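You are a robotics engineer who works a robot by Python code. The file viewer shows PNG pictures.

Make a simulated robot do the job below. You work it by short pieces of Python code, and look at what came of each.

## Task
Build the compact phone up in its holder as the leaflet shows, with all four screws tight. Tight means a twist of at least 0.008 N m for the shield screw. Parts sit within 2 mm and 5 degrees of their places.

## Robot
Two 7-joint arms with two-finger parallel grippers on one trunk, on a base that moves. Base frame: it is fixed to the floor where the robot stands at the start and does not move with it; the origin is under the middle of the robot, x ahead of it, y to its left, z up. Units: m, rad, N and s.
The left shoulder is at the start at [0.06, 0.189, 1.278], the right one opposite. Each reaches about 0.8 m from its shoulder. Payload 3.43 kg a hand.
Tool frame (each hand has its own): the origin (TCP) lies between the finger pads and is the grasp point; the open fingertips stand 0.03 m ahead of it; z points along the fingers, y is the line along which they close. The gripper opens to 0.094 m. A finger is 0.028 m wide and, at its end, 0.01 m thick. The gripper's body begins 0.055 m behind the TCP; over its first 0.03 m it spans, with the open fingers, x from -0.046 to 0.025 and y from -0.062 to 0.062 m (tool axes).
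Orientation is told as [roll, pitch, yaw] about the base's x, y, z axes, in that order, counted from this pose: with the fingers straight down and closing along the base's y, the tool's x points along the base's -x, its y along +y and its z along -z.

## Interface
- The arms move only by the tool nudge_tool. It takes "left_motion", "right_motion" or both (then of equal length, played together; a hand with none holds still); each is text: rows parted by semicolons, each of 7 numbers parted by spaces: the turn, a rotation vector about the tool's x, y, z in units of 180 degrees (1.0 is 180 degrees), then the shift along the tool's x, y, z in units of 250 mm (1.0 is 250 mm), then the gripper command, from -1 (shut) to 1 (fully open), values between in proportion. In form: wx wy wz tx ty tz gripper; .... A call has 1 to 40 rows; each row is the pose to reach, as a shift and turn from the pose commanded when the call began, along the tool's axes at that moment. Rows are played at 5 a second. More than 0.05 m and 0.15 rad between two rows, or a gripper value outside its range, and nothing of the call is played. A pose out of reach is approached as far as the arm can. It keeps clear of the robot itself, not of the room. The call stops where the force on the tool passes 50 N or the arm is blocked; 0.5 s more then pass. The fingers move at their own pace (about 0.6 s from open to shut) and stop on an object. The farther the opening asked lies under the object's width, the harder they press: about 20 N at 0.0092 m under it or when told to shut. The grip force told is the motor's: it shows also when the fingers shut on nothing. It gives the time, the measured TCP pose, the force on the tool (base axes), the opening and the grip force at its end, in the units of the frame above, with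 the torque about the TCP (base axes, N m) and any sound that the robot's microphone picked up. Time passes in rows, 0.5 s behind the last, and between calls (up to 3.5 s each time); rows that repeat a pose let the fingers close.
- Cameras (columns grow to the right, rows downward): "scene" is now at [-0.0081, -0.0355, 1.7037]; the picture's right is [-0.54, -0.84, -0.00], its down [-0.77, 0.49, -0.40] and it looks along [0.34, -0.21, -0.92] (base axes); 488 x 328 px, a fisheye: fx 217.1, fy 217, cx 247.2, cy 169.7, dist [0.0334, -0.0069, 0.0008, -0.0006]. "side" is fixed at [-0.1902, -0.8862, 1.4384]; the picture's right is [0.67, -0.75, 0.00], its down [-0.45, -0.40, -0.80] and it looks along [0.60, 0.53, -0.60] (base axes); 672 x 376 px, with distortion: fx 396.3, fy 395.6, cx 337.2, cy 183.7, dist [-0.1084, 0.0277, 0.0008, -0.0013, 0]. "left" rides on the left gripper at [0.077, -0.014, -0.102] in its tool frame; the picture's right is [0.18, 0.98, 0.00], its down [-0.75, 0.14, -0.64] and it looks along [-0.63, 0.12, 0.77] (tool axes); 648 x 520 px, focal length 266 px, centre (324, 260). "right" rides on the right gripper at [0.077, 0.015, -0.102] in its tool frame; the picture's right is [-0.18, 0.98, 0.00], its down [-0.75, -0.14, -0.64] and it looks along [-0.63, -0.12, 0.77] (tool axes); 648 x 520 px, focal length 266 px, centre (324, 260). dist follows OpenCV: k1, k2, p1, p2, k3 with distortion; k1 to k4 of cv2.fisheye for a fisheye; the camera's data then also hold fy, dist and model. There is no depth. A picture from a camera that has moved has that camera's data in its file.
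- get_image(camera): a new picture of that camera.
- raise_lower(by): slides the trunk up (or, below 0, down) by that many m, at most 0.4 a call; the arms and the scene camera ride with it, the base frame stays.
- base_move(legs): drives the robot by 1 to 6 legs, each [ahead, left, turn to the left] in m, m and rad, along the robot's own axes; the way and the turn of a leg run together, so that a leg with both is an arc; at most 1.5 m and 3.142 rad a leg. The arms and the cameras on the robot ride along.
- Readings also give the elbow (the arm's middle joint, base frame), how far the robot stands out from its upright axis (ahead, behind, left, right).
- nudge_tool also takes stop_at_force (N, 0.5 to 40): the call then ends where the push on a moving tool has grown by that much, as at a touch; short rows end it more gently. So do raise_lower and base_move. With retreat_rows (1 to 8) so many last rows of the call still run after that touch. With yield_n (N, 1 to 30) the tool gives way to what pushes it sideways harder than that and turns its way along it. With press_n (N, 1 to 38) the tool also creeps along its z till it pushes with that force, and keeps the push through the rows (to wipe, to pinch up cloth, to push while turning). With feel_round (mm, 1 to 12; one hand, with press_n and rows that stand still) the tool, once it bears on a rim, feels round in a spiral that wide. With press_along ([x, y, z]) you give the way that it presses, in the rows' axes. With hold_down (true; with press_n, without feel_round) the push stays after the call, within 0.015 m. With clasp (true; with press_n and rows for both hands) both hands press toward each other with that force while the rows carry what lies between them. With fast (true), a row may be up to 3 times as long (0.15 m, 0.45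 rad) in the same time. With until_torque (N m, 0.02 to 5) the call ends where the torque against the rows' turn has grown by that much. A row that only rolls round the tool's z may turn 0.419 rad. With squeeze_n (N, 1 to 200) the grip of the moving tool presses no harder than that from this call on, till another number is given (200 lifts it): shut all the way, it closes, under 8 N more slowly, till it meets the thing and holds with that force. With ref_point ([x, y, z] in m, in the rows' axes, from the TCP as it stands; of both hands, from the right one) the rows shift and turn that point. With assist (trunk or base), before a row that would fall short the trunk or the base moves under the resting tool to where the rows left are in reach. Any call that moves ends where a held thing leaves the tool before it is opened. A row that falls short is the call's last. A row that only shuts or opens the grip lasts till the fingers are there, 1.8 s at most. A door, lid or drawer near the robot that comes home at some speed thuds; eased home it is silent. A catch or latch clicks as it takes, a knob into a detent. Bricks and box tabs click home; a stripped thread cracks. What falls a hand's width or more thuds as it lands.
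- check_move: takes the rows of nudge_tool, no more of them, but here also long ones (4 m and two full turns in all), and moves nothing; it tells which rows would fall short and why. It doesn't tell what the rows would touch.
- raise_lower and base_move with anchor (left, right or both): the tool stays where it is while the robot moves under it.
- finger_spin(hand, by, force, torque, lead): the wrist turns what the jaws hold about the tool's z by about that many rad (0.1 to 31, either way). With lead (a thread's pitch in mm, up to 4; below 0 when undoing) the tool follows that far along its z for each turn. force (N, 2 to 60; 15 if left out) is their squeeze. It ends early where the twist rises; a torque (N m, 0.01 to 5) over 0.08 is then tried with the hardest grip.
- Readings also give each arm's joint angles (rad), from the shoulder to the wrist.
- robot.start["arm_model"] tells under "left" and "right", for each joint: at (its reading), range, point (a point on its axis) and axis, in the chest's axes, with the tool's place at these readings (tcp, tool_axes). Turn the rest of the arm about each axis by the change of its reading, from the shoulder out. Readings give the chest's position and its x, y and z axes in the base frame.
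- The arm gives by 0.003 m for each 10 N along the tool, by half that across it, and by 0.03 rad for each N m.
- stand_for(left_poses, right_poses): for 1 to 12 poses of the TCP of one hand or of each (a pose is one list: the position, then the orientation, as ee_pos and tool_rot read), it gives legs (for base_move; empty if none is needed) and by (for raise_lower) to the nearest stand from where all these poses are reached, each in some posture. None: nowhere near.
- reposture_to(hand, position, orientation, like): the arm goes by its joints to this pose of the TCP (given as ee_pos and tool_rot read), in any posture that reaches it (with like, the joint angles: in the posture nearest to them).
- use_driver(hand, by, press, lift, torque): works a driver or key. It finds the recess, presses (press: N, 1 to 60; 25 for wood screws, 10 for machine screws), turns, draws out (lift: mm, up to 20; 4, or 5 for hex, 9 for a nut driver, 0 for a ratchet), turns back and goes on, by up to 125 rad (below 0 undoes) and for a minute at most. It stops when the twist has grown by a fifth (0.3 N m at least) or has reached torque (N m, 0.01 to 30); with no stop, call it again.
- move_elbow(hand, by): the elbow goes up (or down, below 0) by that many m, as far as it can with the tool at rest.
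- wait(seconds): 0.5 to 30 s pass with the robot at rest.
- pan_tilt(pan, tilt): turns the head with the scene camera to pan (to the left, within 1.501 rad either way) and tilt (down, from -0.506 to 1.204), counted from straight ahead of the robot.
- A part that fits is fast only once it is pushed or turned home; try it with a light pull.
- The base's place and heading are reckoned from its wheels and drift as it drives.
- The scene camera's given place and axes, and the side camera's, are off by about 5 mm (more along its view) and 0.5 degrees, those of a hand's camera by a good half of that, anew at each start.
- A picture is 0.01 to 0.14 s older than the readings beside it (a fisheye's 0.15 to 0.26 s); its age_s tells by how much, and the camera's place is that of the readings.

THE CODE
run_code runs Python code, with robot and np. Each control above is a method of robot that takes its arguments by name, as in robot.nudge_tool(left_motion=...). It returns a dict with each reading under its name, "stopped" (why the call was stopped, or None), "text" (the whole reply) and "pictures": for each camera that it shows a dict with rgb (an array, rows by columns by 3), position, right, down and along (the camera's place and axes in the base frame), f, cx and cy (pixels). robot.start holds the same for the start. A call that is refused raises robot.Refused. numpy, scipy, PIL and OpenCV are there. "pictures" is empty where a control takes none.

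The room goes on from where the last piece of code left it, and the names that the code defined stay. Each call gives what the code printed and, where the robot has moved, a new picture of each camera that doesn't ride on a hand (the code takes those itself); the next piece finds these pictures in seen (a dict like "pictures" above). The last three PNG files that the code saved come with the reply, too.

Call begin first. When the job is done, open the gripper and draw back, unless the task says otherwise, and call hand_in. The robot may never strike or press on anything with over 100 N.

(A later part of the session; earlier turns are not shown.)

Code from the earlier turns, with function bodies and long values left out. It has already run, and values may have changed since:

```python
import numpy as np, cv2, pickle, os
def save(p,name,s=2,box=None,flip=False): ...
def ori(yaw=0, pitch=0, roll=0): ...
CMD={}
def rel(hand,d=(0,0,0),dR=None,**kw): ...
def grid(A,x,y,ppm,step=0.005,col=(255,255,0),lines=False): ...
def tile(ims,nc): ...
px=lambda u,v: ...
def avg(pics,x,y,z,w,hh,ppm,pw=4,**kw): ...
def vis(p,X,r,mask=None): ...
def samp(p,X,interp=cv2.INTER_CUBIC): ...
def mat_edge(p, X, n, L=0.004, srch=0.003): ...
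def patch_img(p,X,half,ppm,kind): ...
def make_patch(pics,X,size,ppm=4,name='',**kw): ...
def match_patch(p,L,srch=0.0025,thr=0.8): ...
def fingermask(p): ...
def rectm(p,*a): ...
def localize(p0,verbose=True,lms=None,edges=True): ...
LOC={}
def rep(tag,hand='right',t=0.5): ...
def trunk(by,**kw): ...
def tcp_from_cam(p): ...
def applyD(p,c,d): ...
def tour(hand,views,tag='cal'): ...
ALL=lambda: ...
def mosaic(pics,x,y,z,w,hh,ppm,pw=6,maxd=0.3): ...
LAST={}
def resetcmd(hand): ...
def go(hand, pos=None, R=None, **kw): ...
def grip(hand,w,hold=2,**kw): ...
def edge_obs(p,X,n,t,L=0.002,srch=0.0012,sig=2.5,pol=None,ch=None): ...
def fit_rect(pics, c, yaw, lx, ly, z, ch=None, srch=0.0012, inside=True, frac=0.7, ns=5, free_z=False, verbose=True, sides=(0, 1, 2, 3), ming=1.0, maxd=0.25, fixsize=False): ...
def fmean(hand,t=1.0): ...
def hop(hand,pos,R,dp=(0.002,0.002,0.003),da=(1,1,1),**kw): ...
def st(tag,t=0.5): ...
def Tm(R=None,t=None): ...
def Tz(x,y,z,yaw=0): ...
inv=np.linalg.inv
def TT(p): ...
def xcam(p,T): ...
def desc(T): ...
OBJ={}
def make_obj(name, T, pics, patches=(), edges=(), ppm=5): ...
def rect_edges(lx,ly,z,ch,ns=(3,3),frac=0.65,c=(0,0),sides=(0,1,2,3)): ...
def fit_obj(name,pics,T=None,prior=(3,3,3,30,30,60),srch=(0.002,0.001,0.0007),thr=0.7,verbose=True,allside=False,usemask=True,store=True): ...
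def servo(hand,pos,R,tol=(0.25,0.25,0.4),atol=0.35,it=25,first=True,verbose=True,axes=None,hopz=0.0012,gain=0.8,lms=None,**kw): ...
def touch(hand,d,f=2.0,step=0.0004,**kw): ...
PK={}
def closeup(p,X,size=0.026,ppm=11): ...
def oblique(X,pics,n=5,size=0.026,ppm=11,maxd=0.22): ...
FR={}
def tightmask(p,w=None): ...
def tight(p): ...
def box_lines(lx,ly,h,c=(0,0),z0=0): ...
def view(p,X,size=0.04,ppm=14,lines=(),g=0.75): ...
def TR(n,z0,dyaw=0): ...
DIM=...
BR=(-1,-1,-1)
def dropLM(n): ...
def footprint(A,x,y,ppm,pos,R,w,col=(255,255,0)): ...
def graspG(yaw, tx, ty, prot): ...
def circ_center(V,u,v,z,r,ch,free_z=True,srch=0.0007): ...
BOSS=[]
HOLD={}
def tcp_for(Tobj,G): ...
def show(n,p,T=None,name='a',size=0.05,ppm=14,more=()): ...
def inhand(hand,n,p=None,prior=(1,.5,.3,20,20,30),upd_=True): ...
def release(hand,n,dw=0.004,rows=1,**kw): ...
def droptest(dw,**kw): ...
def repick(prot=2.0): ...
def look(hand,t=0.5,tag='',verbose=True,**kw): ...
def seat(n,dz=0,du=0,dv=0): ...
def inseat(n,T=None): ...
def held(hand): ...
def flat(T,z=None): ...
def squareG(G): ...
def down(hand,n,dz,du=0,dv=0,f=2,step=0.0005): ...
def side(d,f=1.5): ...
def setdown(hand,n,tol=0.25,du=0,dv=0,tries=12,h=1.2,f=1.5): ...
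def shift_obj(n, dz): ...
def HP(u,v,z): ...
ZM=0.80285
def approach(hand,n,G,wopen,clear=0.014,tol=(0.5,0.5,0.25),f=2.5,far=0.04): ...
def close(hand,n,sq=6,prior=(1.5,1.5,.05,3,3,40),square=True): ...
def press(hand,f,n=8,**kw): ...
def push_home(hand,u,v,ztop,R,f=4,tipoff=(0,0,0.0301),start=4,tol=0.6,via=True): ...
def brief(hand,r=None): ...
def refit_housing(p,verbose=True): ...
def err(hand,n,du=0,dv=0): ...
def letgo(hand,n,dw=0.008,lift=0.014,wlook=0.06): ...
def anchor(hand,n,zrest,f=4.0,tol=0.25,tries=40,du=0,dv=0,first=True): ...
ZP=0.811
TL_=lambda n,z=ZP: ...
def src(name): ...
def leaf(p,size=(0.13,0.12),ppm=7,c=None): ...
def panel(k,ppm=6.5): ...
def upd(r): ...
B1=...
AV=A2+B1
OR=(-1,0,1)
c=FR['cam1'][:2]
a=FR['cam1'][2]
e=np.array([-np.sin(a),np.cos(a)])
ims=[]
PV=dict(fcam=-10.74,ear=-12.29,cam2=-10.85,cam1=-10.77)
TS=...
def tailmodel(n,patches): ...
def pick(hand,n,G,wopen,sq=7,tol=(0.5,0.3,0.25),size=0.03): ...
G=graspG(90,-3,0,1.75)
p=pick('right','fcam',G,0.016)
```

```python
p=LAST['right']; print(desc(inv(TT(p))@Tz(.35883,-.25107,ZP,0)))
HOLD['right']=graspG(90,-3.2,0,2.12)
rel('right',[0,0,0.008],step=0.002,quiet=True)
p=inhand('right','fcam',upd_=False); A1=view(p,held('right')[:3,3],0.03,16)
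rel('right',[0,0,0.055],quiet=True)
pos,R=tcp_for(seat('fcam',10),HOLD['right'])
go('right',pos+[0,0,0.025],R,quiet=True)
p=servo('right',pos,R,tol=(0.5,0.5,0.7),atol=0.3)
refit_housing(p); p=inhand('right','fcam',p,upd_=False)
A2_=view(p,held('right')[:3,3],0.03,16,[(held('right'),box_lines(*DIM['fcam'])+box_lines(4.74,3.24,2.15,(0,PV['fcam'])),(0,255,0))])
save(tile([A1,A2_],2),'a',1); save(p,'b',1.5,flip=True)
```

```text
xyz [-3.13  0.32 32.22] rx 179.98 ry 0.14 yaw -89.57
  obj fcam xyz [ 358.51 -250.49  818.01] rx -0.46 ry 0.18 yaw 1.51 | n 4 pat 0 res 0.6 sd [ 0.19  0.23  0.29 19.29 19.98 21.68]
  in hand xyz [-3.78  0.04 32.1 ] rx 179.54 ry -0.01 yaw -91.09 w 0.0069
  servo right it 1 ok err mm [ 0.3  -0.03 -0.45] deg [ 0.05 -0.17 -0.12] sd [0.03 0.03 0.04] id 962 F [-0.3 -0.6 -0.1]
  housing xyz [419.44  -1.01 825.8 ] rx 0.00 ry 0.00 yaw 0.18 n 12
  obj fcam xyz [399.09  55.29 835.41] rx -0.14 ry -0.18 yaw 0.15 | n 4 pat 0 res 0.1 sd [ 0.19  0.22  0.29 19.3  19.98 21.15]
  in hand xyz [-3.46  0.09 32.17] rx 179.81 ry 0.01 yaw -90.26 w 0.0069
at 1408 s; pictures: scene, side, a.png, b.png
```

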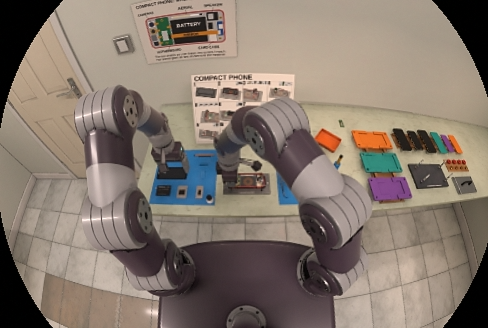

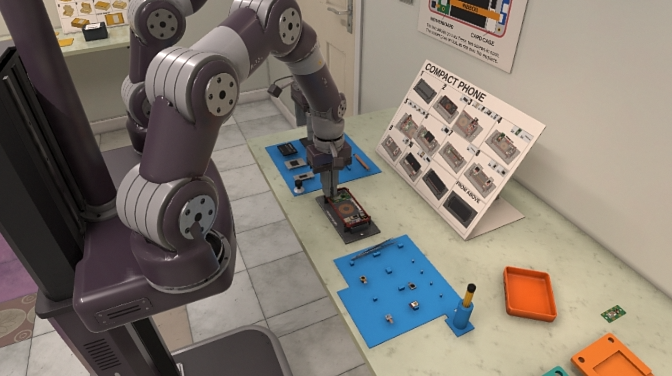

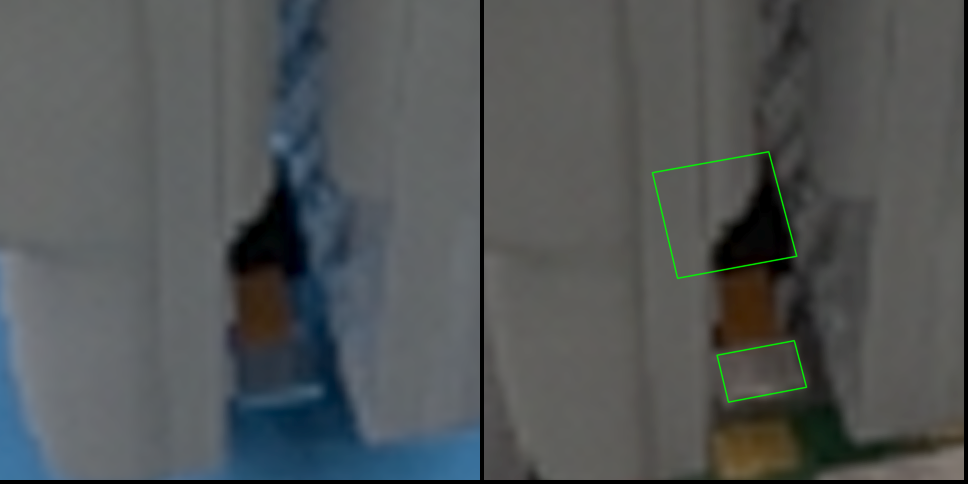

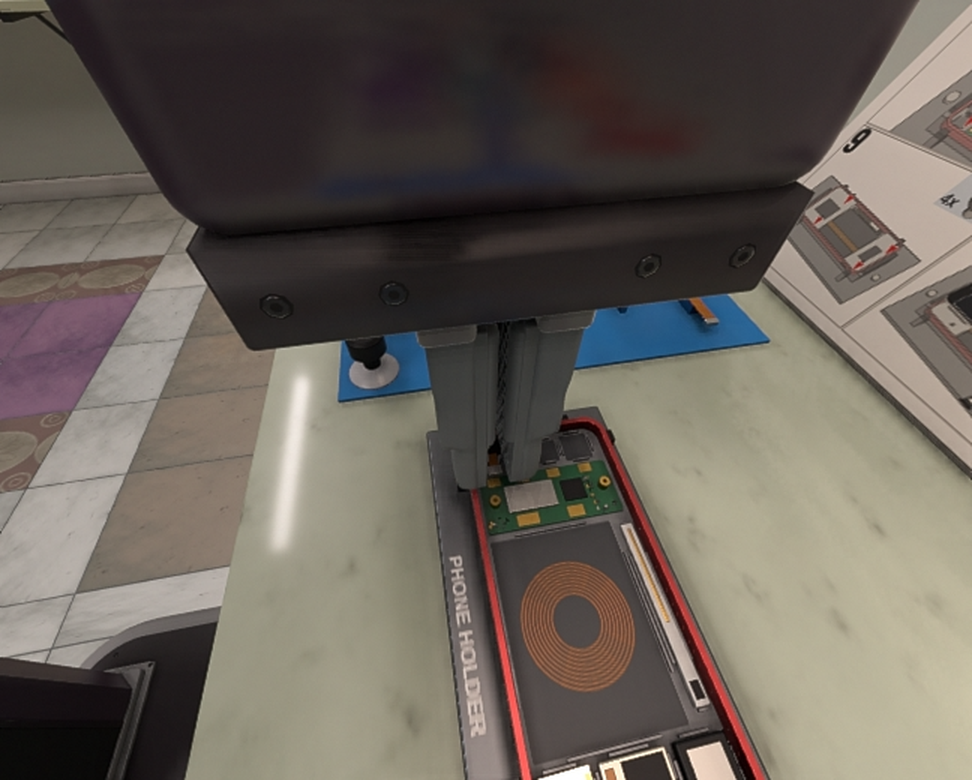

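```python
def circ(r,z,c,n=24):
    a=np.linspace(0,2*np.pi,n+1); P_=np.c_[c[0]+r*np.cos(a),c[1]+r*np.sin(a),np.full(n+1,z)]/1e3
    return list(zip(P_[:-1],P_[1:]))
def hview(p,u,v,size=0.07,ppm=12,pk=('cam1','cam2','ear','fcam','batt'),more=(),name='a'):
    Th=OBJ['housing']['T']; L_=[]
    for n in pk: L_+=box_lines(PK[n][2],PK[n][3],0,PK[n][:2])
    for b in BOSS: L_+=circ(2,5.0,b)
    A=view(p,HP(u,v,0),size,ppm); B=view(p,HP(u,v,0),size,ppm,[(Th,L_,(255,0,255))]+list(more))
    save(tile([A,B],2),name,1)
print(BOSS, len(OBJ['housing']['L']), len(OBJ['housing']['E']))
hview(p,0,42,0.07,11)
```

```text
[array([21.35, 36.44]), array([-21.58,  36.46]), array([ 15.36, -60.18]), array([-22.09, -56.95])] 9 20
at 1408 s; pictures: a.png
```

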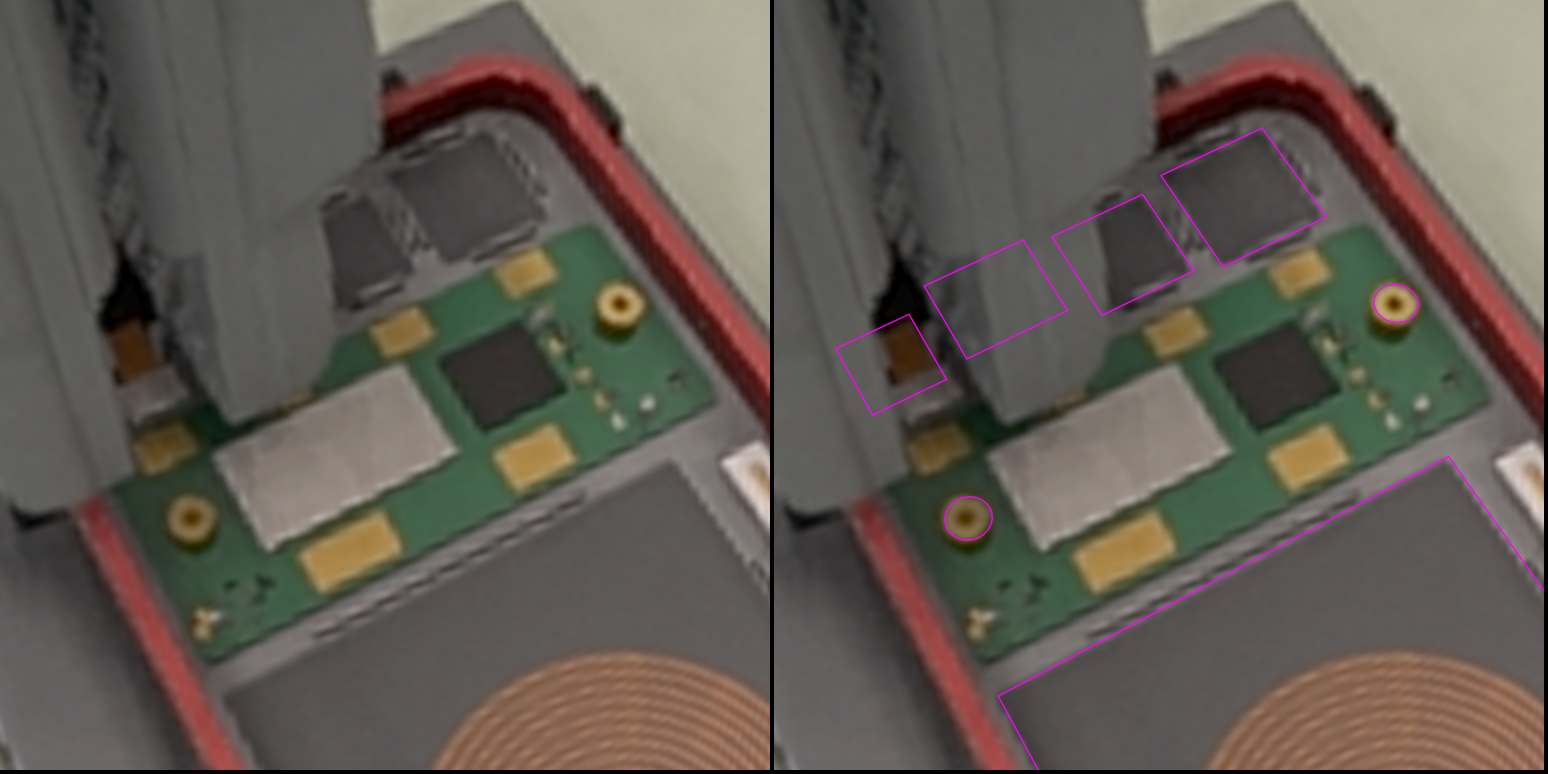

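```python
Gs=[]
for k in (837,848,947,962):
    p=LOC[k]; refit_housing(p); v=xcam(p,inv(OBJ['housing']['T']))
    for L in OBJ['housing']['L'][:4]:
        if not vis(v,L['X'],0.0014,p.get('mask'))[0]: print('   not vis'); continue
        m=match_patch(v,L,0.001,0.3); print('   ',np.round(L['X']*1e3,1),None if m is None else (np.round(m[0]*1e3,2),round(m[1],2)))
        if L['X'][1]>0:
            g=patch_img(v,L['X'],18,5,'p')[0][8:-8,8:-8]; Gs+=[np.rot90(g,i) for i in range(4)]
GB=np.mean(Gs,0).astype(np.float32)
for L in OBJ['housing']['L'][:2]: L['Told']=L['T']; L['T']=GB
for k in (837,848,947,962):
    p=LOC[k]; refit_housing(p); v=xcam(p,inv(OBJ['housing']['T']))
    for L in OBJ['housing']['L']:
        if not vis(v,L['X'],0.0014,p.get('mask'))[0]: continue
        m=match_patch(v,L,0.001,0.3); print('   ',np.round(L['X']*1e3,1),None if m is None else (np.round(m[0]*1e3,2),round(m[1],2)))
```

```text
housing xyz [418.72  -1.46 825.8 ] rx 0.00 ry 0.00 yaw -0.01 n 18
    [21.4 36.4  4.9] (array([0.05, 0.03, 0.  ]), 0.94)
    [-21.6  36.5   4.9] (array([0.03, 0.07, 0.  ]), 0.87)
    [ 15.4 -60.2   4.9] (array([ 0.02, -0.04,  0.  ]), 0.96)
    [-22.1 -57.    4.9] (array([0.01, 0.02, 0.  ]), 0.95)
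  housing xyz [418.73  -1.31 825.8 ] rx 0.00 ry 0.00 yaw -0.02 n 15
    [21.4 36.4  4.9] (array([0.1 , 0.02, 0.  ]), 0.91)
    [-21.6  36.5   4.9] (array([0.01, 0.04, 0.  ]), 0.91)
    [ 15.4 -60.2   4.9] (array([ 0.01, -0.03,  0.  ]), 0.96)
    [-22.1 -57.    4.9] (array([ 0.02, -0.01,  0.  ]), 0.94)
  housing xyz [419.07  -0.91 825.8 ] rx 0.00 ry 0.00 yaw 0.00 n 14
   not vis
    [-21.6  36.5   4.9] (array([ 0.03, -0.02,  0.  ]), 0.95)
   not vis
    [-22.1 -57.    4.9] (array([ 0.02, -0.02,  0.  ]), 0.97)
  housing xyz [419.44  -1.01 825.8 ] rx 0.00 ry 0.00 yaw 0.18 n 12
    [21.4 36.4  4.9] (array([-0.23, -0.01,  0.  ]), 0.98)
   not vis
   not vis
   not vis
  housing xyz [418.73  -1.45 825.8 ] rx 0.00 ry 0.00 yaw -0.01 n 18
    [21.4 36.4  4.9] (array([0.13, 0.08, 0.  ]), 0.92)
    [-21.6  36.5   4.9] (array([0.04, 0.07, 0.  ]), 0.88)
    [ 15.4 -60.2   4.9] (array([ 0.02, -0.05,  0.  ]), 0.96)
    [-22.1 -57.    4.9] (array([0.01, 0.  , 0.  ]), 0.95)
    [-16.6 -19.1   0. ] None
    [-16.6   6.9   0. ] None
  housing xyz [418.73  -1.3  825.8 ] rx 0.00 ry 0.00 yaw -0.02 n 15
    [21.4 36.4  4.9] (array([0.2 , 0.06, 0.  ]), 0.92)
    [-21.6  36.5   4.9] (array([0.02, 0.04, 0.  ]), 0.87)
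    [ 15.4 -60.2   4.9] (array([ 0.02, -0.04,  0.  ]), 0.96)
    [-22.1 -57.    4.9] (array([ 0.02, -0.02,  0.  ]), 0.94)
    [-16.6 -19.1   0. ] None
  housing xyz [419.07  -0.91 825.8 ] rx 0.00 ry 0.00 yaw -0.00 n 14
    [-21.6  36.5   4.9] (array([ 0.04, -0.  ,  0.  ]), 0.96)
    [-22.1 -57.    4.9] (array([ 0.02, -0.02,  0.  ]), 0.97)
    [-3.6 -6.1  0. ] (array([ 0.05, -0.02,  0.  ]), 0.88)
    [-16.6 -19.1   0. ] None
    [-16.6   6.9   0. ] None
    [  9.4 -19.1   0. ] None
    [9.4 6.9 0. ] None
  housing xyz [419.43  -0.99 825.8 ] rx 0.00 ry 0.00 yaw 0.19 n 12
    [21.4 36.4  4.9] (array([-0.15,  0.03,  0.  ]), 0.97)
    [-3.6 -6.1  0. ] (array([-0.36,  0.06,  0.  ]), 0.95)
    [-16.6 -19.1   0. ] None
    [-16.6   6.9   0. ] None
    [  9.4 -19.1   0. ] None
    [9.4 6.9 0. ] None
at 1408 s; pictures: none, as the robot has not moved
```

```python
for L in OBJ['housing']['L'][:2]: L['T']=L['Told']
HE_ALL=list(OBJ['housing']['E']); HL_ALL=list(OBJ['housing']['L'])
OBJ['housing']['L']=HL_ALL[:4]*3+[HL_ALL[4]]*2
OBJ['housing']['E']=[HE_ALL[i] for i in (1,5,8,12,15,18)]
def refit_housing(p,verbose=True):
    T=fit_obj('housing',tight(p),prior=(.4,.4,.02,.3,.3,1.5),verbose=False,srch=(0.0012,0.0007))
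    if T is not None: OBJ['housing']['T']=flat(T,0.8258)
    if verbose: print('  housing',desc(OBJ['housing']['T']),'n',OBJ['housing']['n'])
for k in (947,962): refit_housing(LOC[k])
pos,R=tcp_for(seat('fcam',6.0),HOLD['right'])
go('right',pos,R,step=0.001,stop_at_force=2.5,quiet=True)
p=anchor('right','fcam',6.5-2.12,f=3.5,tol=0.22)
refit_housing(p); print(inseat('fcam',held('right'))); inhand('right','fcam',p,upd_=False)
hview(p,-8,45,0.06,12,more=[(held('right'),box_lines(*DIM['fcam'])+box_lines(4.74,3.24,2.15,(0,PV['fcam'])),(0,255,0))])
```

```text
housing xyz [419.09  -0.92 825.8 ] rx 0.00 ry 0.00 yaw 0.03 n 20
  housing xyz [419.11  -0.92 825.8 ] rx 0.00 ry 0.00 yaw -0.01 n 18
  anchored after 5 err [0.2  0.17 4.49] F [-1.2 -1.5  3.2] rms [0.33 0.28 4.51 1.02 1.46 4.07]
  housing xyz [419.13  -0.92 825.8 ] rx 0.00 ry 0.00 yaw -0.00 n 17
xyz [0.2  0.17 4.49] rx -0.13 ry 0.14 yaw -0.05
  obj fcam xyz [398.9   55.44 830.33] rx -0.33 ry 0.14 yaw 0.71 | n 4 pat 0 res 0.2 sd [ 0.19  0.22  0.29 19.3  19.98 21.28]
  in hand xyz [-3.44  0.15 32.17] rx 179.79 ry 0.00 yaw -90.77 w 0.0068
at 1417 s; pictures: scene, side, a.png
```

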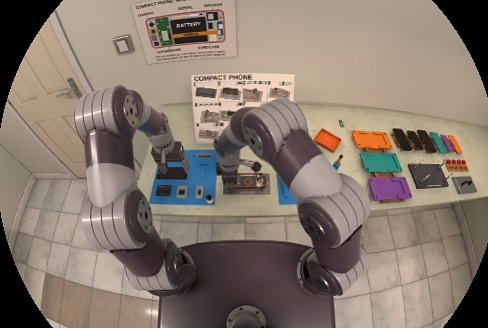

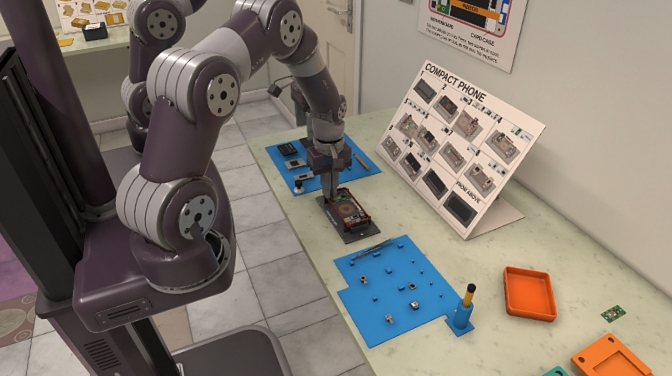

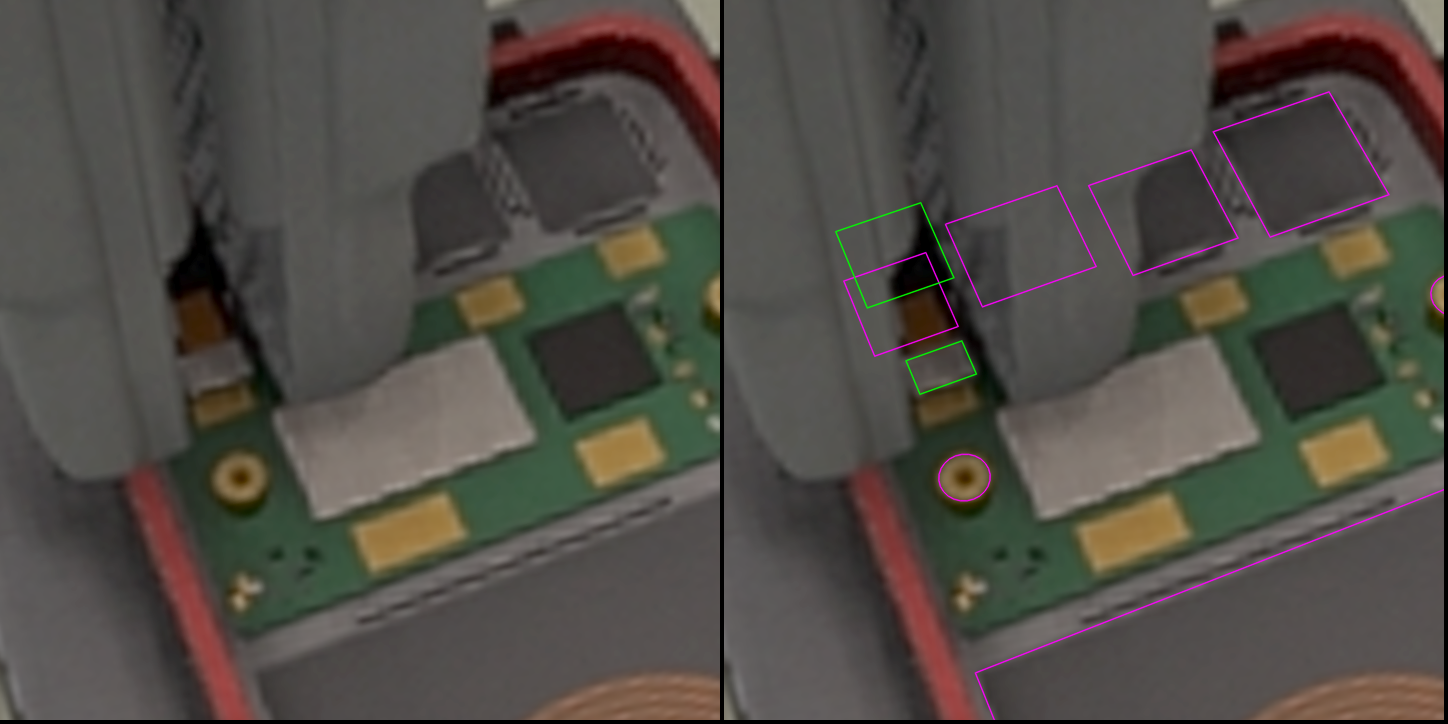

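```python
HOLD['right']=graspG(90,-3.35,0.03,2.12)
p=anchor('right','fcam',6.5-2.12,f=3.5,tol=0.17,first=False,tries=60)
letgo('right','fcam',dw=0.006,wlook=0.05)
p=LAST['right']; hview(p,-18,50,0.04,18,more=[(OBJ['fcam']['T'],box_lines(*DIM['fcam'])+box_lines(4.74,3.24,2.15,(0,PV['fcam'])),(0,255,0))])
```

```text
anchored after 31 err [ 0.12 -0.15  4.42] F [-0.4  0.1  5.2] rms [0.42 0.33 4.5  1.47 0.83 3.6 ]
  hand shift [0.02 0.05 0.46]
right p [0.3974 0.0517 0.8745] ypr [89.95 -0.34  0.4 ] F [-0.2  1.1 -0.2] w 0.0502 gf 0.1 stop 
  housing xyz [419.12  -1.45 825.8 ] rx 0.00 ry 0.00 yaw -0.05 n 21
  obj fcam xyz [398.77  54.53 825.8 ] rx 0.00 ry -0.00 yaw 0.71 | n 12 pat 0 res 0.3 sd [ 0.08  0.08  0.05  1.99  2.   10.57]
  landed xyz [-0.12  0.02 -0.  ] rx 0.00 ry -0.00 yaw 0.76
at 1449 s; pictures: scene, side, a.png
```

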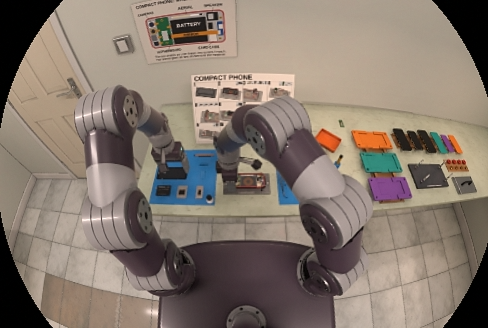

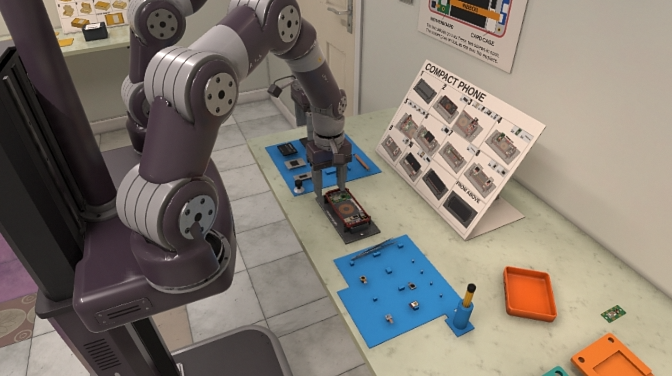

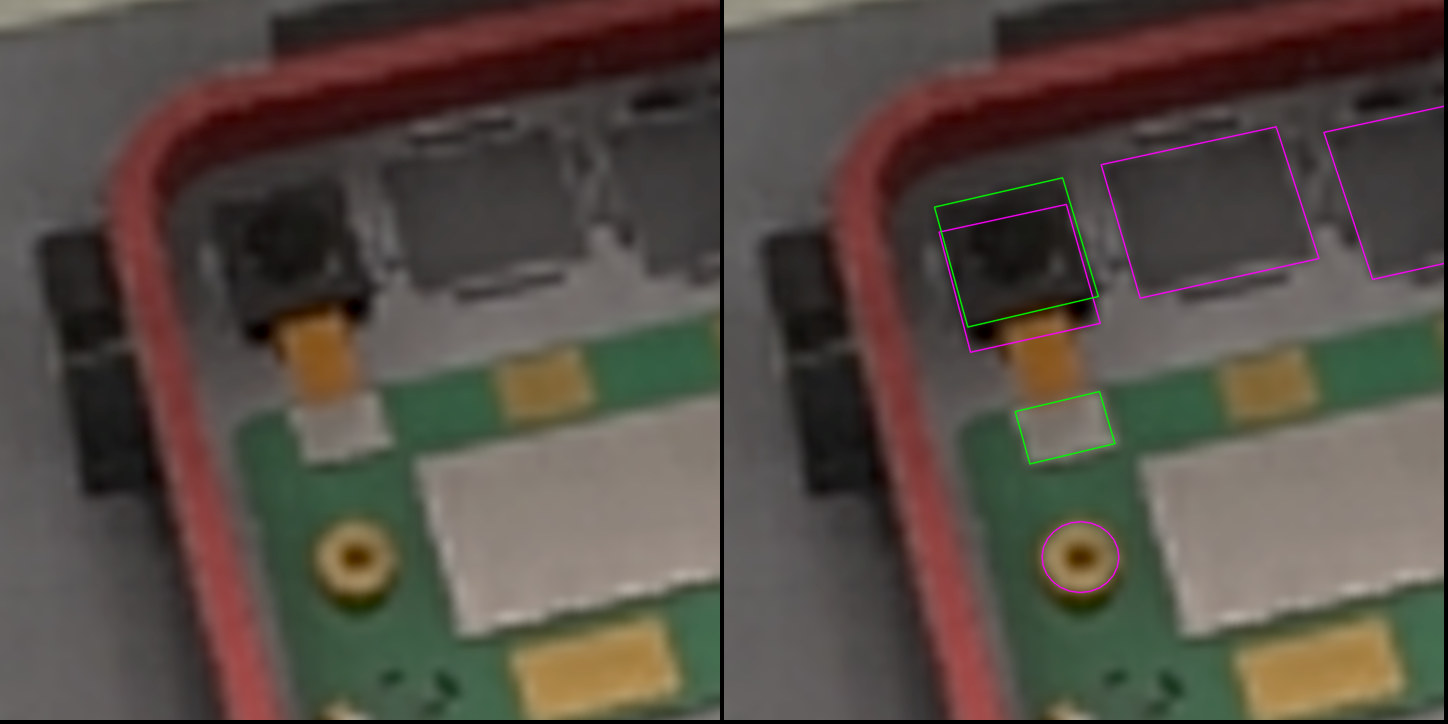

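```python
def parkR(yaw=90):
    p,R=CMD['right']; go('right',[p[0],p[1],max(p[2],0.91)],R,quiet=True); go('right',[0.37,-0.24,0.91],ori(yaw),quiet=True)
def parkL():
    p,R=CMD['left']; go('left',[p[0],p[1],max(p[2],0.92)],R,quiet=True); go('left',[0.42,0.25,0.93],ori(0),quiet=True)
parkR()
go('left',HP(-10.5,51,75),ori(0),grip=-1,quiet=True)
s=push_home('left',-10.3,51,3.3,ori(0),f=5,tol=0.5,start=6); print(s)
grip('left',0.05)
p=look('left'); refit_housing(p); fit_obj('fcam',p,seat('fcam'),prior=(2,2,.02,1,1,40)); print(inseat('fcam'))
hview(p,-18,50,0.04,18,more=[(OBJ['fcam']['T'],box_lines(*DIM['fcam'])+box_lines(4.74,3.24,2.15,(0,PV['fcam'])),(0,255,0))])
```

```text
>> heard: snap
left p [0.4073 0.0479 0.859 ] ypr [ 0.11 -0.29  0.34] F [0.3 0.6 1.1] w 0.0 gf 16.0 stop stopped in row 13 (left hand): the force on the tool changed
  touch: snap True tip [-11.66  49.81   3.37]
  press: snap False F [0.1 1.5 5. ] tip [-12.09  49.74   3.26]
True
left p [0.4063 0.0486 0.8735] ypr [ 0.23 -0.46 -0.17] F [ 0.1 -0.5 -0.1] w 0.0497 gf 0.1 stop 
  loc left 1012 n 126 med 0.11 d [ 0.08  0.19 -0.4  -0.94 -0.87  1.54] sd [0.03 0.03 0.02] tcp [407.4   48.11 873.76] [ 0.18 -0.48 -0.23]
  housing xyz [418.74  -1.56 825.8 ] rx 0.00 ry 0.00 yaw 0.11 n 28
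  obj fcam xyz [398.44  54.54 825.8 ] rx -0.00 ry 0.00 yaw 0.33 | n 14 pat 0 res 0.9 sd [ 0.08  0.06  0.02  1.    1.   10.9 ]
xyz [0.09 0.2  0.  ] rx -0.00 ry 0.00 yaw 0.22
at 1468 s; pictures: scene, side, a.png
```

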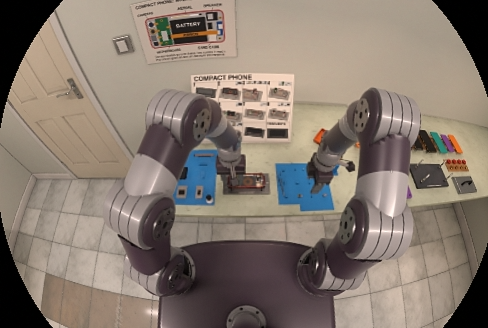

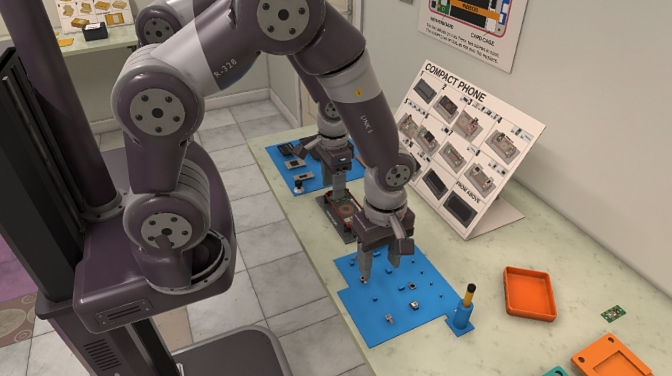

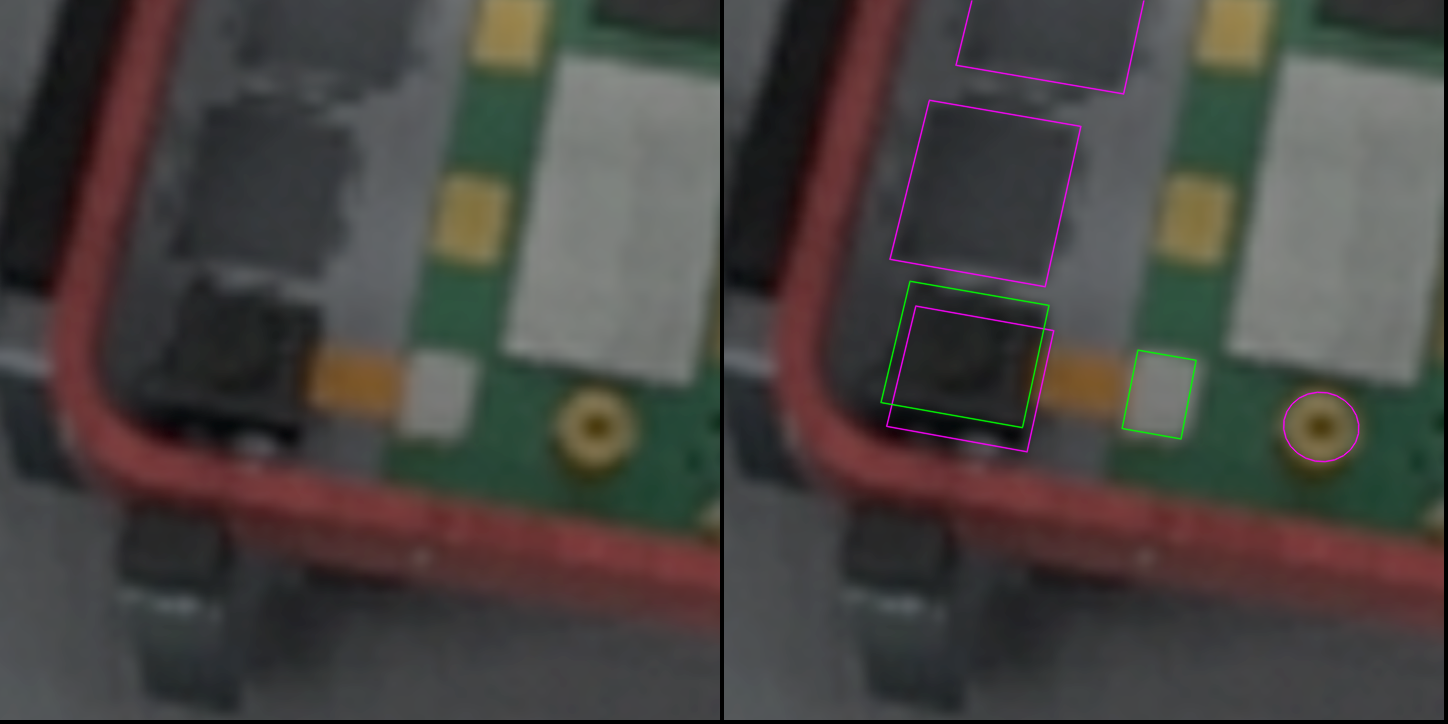

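```python
parkL()
G=graspG(90,-1.5,0,1.6)
p=pick('right','ear',G,0.019)
print(desc(inv(TT(p))@TS['ear']))
show('ear',p,size=0.035,ppm=16)
```

```text
servo right it 1 ok err mm [ 0.03 -0.47  0.05] deg [ 0.32  0.15 -0.05] sd [0.03 0.04 0.07] id 1014 F [-0.6 -0.1 -0.2]
  obj ear xyz [ 358.74 -300.78  811.  ] rx -0.00 ry -0.00 yaw 0.27 | n 14 pat 1 res 0.6 sd [0.06 0.07 0.05 1.99 2.   7.41]
  servo right it 6 ok err mm [-0.01 -0.07  0.03] deg [-0.27 -0.26  0.13] sd [0.03 0.03 0.07] id 1021 F [ 0.3  0.3 -0.4]
right p [ 0.3588 -0.3023  0.8427] ypr [90.53 -0.06 -0.06] F [ 0.  -0.3  0.3] w 0.0099 gf 9.4 stop 
  obj ear xyz [ 359.02 -300.56  811.  ] rx -0.00 ry -0.00 yaw 0.05 | n 7 pat 0 res 0.2 sd [ 0.2   0.09  0.05  3.    3.   20.02]
  in hand xyz [-1.45  0.03 32.09] rx -179.89 ry -0.07 yaw -89.66
  protrusion 1.99
xyz [-0.99  0.31 32.09] rx -179.89 ry -0.07 yaw -89.61
at 1484 s; pictures: scene, side, a.png
```

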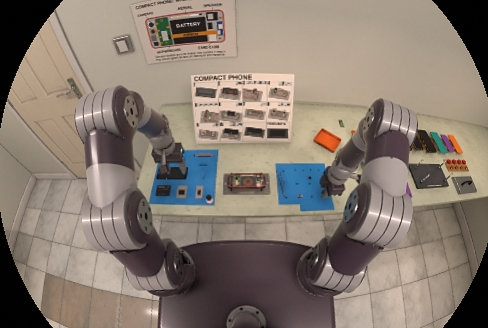

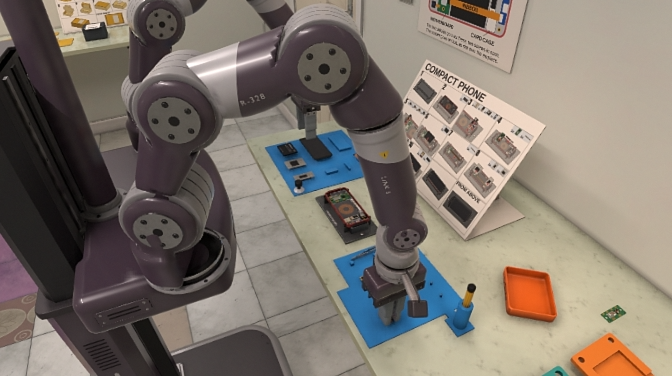

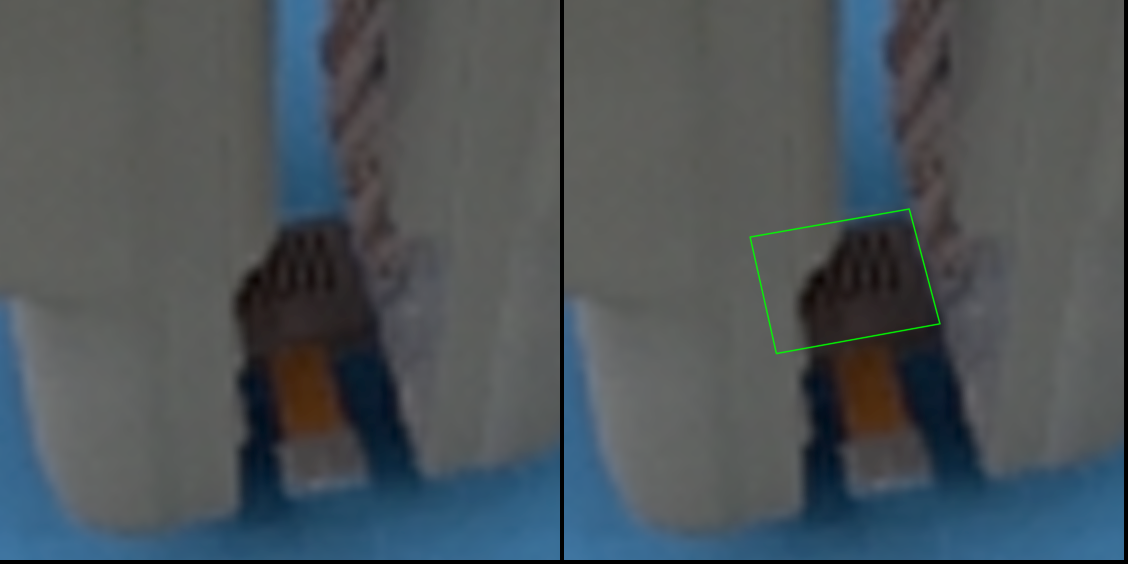

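```python
def partlines(n): return box_lines(*DIM[n])+(box_lines(4.74,3.24,2.15,(0,PV[n])) if n in PV else [])
def carry(hand,n,prot,zrim=6.5,lift=0.055,via=None):
    rel(hand,[0,0,0.008],step=0.002,quiet=True); inhand(hand,n,upd_=False)
    rel(hand,[0,0,lift],quiet=True)
    if via: via()
    pos,R=tcp_for(seat(n,10),HOLD[hand])
    go(hand,pos+[0,0,0.025],R,quiet=True)
    p=servo(hand,pos,R,tol=(0.5,0.5,0.7),atol=0.3)
    refit_housing(p); inhand(hand,n,p,upd_=False)
    pos,R=tcp_for(seat(n,zrim-prot+1.6),HOLD[hand])
    go(hand,pos,R,step=0.001,stop_at_force=2.5,quiet=True)
    p=anchor(hand,n,zrim-prot,f=3.5,tol=0.2,tries=60); inhand(hand,n,p,upd_=False)
    return p
HOLD['right']=graspG(90,-1.35,0.02,1.95)
p=carry('right','ear',1.95)
hview(p,-8,50,0.05,14,more=[(held('right'),partlines('ear'),(0,255,0))])
```

```text
obj ear xyz [ 359.07 -301.07  818.79] rx -0.66 ry -0.03 yaw -1.00 | n 9 pat 0 res 0.5 sd [ 0.16  0.19  0.28 14.69 19.61 16.03]
  in hand xyz [-1.3  -0.13 32.09] rx 179.53 ry -0.05 yaw -88.61 w 0.0099
  servo right it 5 ok err mm [-0.11  0.06 -0.16] deg [-0.14  0.02 -0.18] sd [0.03 0.03 0.04] id 1029 F [ 0.5  0.  -0.2]
  housing xyz [418.7   -1.48 825.8 ] rx 0.00 ry 0.00 yaw 0.09 n 20
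  obj ear xyz [409.74  55.87 835.66] rx -0.20 ry -0.05 yaw -0.46 | n 8 pat 0 res 0.4 sd [ 0.16  0.21  0.29 19.14 19.8  15.92]
  in hand xyz [-1.35  0.01 32.02] rx 179.93 ry 0.07 yaw -89.61 w 0.0099
  anchored after 5 err [ 0.01 -0.14  4.66] F [-1.1 -1.4  3.1] rms [0.33 0.89 4.67 0.99 1.86 3.73]
  obj ear xyz [409.87  56.43 830.47] rx -0.19 ry 0.06 yaw -0.66 | n 8 pat 0 res 0.2 sd [ 0.16  0.21  0.29 19.14 19.8  15.84]
  in hand xyz [-1.33 -0.04 32.04] rx 180.00 ry 0.02 yaw -89.35 w 0.0099
at 1505 s; pictures: scene, side, a.png
```

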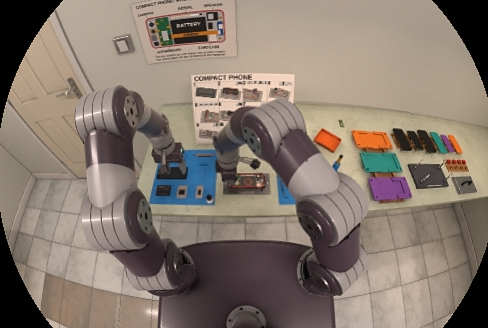

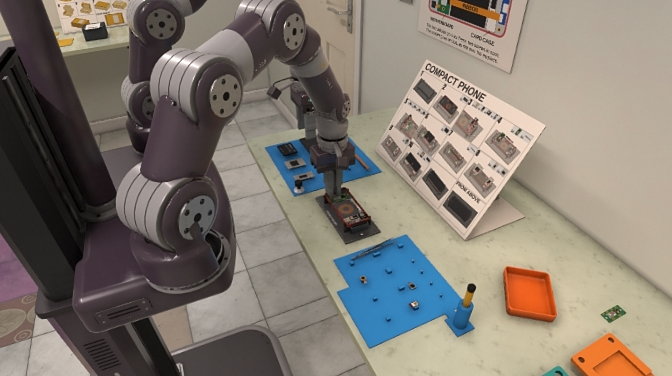

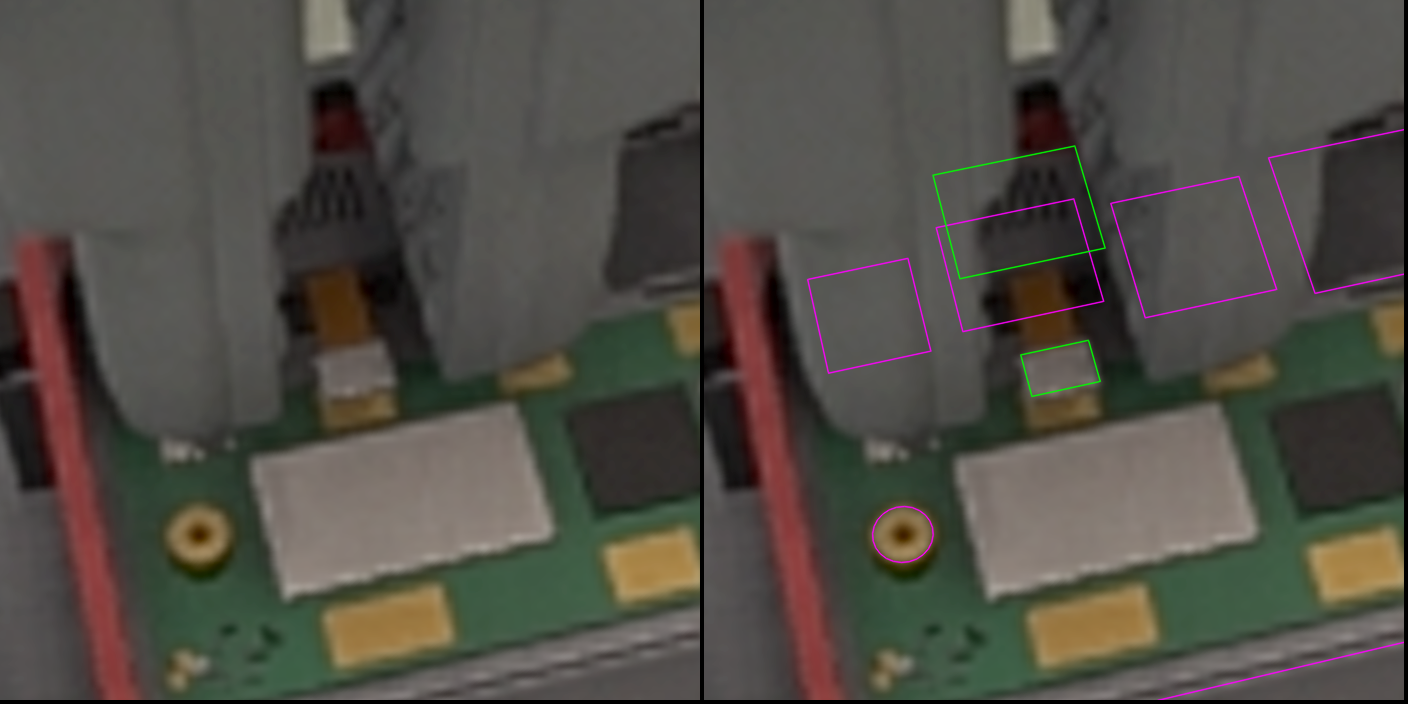

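```python
letgo('right','ear',dw=0.006,wlook=0.05)
p=LAST['right']; hview(p,-10,52,0.04,18,more=[(OBJ['ear']['T'],partlines('ear'),(0,255,0))])
```

```text
hand shift [ 0.33  0.43 -0.04]
right p [0.4097 0.0549 0.8757] ypr [89.9  -0.   -0.06] F [-0.6 -0.2  0.1] w 0.05 gf 0.0 stop 
  housing xyz [418.51  -0.93 825.8 ] rx 0.00 ry 0.00 yaw -0.05 n 20
  obj ear xyz [409.8   56.74 825.8 ] rx 0.01 ry 0.00 yaw 0.06 | n 14 pat 1 res 0.6 sd [0.06 0.07 0.05 1.99 2.   8.08]
  landed xyz [0.02 0.19 0.  ] rx 0.01 ry 0.00 yaw 0.10
at 1509 s; pictures: scene, side, a.png
```

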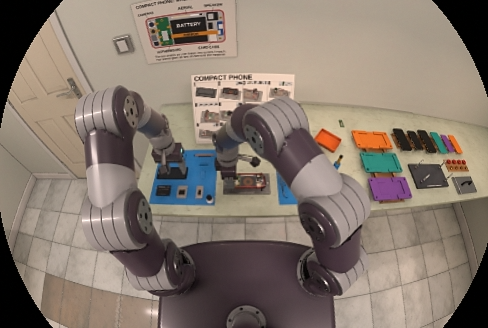

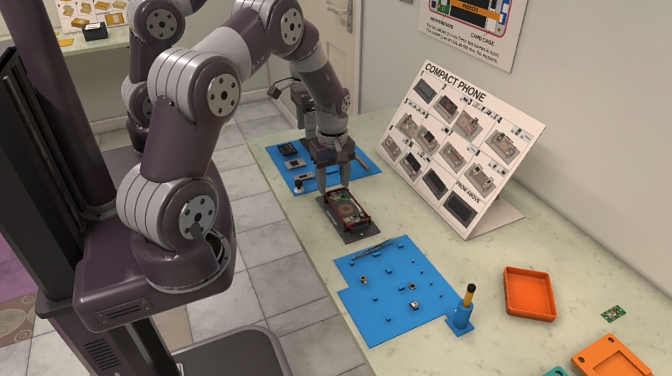

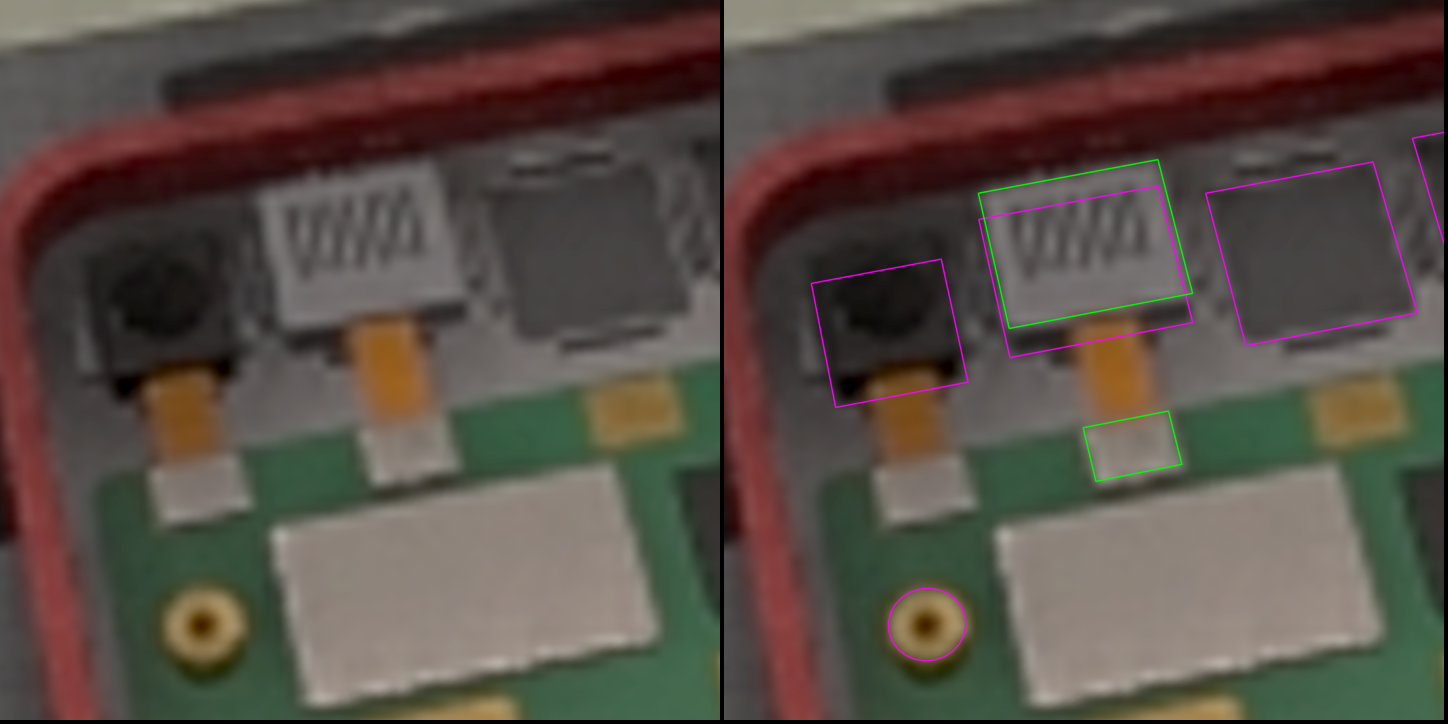

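```python
def pressL(n,u,v,z,f=5):
    go('left',HP(u,v,75),ori(0),grip=-1,quiet=True)
    s=push_home('left',u,v,z,ori(0),f=f,tol=0.5,start=6); print('SNAP',s)
    grip('left',0.06)
    p=look('left'); refit_housing(p); fit_obj(n,p,seat(n),prior=(2,2,.02,1,1,40)); print(inseat(n))
    return s
parkR()
s=pressL('ear',0.5,51.6,2.95)
if s:
    parkL()
    G=graspG(90,-2.5,0,2.1)
    p=pick('right','cam2',G,0.018)
    print(desc(inv(TT(p))@TS['cam2']))
    show('cam2',p,size=0.035,ppm=16)
```

```text
>> heard: snap
left p [0.4182 0.0508 0.8594] ypr [-0.06 -0.06 -0.11] F [-0.1 -0.1 -0.3] w 0.0 gf 4.8 stop stopped in row 12 (left hand): the force on the tool changed
  touch: snap True tip [ 0.09 51.94  3.3 ]
  press: snap False F [-0.   1.1  4.6] tip [ 0.07 51.66  3.18]
SNAP True
left p [0.4189 0.0511 0.872 ] ypr [-0.17 -0.11  0.  ] F [ 0.   0.2 -0.5] w 0.0601 gf 0.1 stop 
  loc left 1052 n 116 med 0.09 d [ 0.2  -1.04 -0.09  1.11 -0.31 -0.18] sd [0.03 0.03 0.02] tcp [419.1  50.6 872.5] [-0.1  -0.21 -0.02]
  housing xyz [418.62  -1.19 825.8 ] rx 0.00 ry 0.00 yaw 0.01 n 32
  obj ear xyz [409.85  56.37 825.8 ] rx 0.00 ry 0.00 yaw 0.12 | n 16 pat 1 res 0.6 sd [0.06 0.05 0.02 1.   1.   7.83]
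xyz [0.01 0.09 0.  ] rx 0.00 ry 0.00 yaw 0.11
  servo right it 1 ok err mm [0.52 0.21 0.54] deg [-0.02 -0.08  0.03] sd [0.05 0.06 0.08] id 1054 F [ 0.1 -0.4  0.2]
  obj cam2 xyz [ 358.8 -201.   811. ] rx -0.01 ry -0.00 yaw 0.26 | n 13 pat 1 res 0.4 sd [0.06 0.07 0.05 1.99 2.   8.25]
  servo right it 33 ok err mm [0.15 0.29 0.05] deg [-0.    0.01 -0.24] sd [0.05 0.05 0.08] id 1088 F [-0.6  0.2  0. ]
right p [ 0.3587 -0.2033  0.8418] ypr [90.07 -0.11  0.17] F [ 0.4 -0.2  0.6] w 0.0095 gf 11.9 stop 
  obj cam2 xyz [ 358.77 -201.34  811.  ] rx -0.00 ry 0.00 yaw 1.48 | n 5 pat 0 res 0.8 sd [ 0.22  0.11  0.05  3.    3.   25.62]
  in hand xyz [-1.79  0.31 31.05] rx -179.95 ry 0.12 yaw -91.37
  protrusion 0.95
xyz [-2.11  0.32 31.05] rx -179.94 ry 0.12 yaw -89.89
at 1565 s; pictures: scene, side, a.png
```

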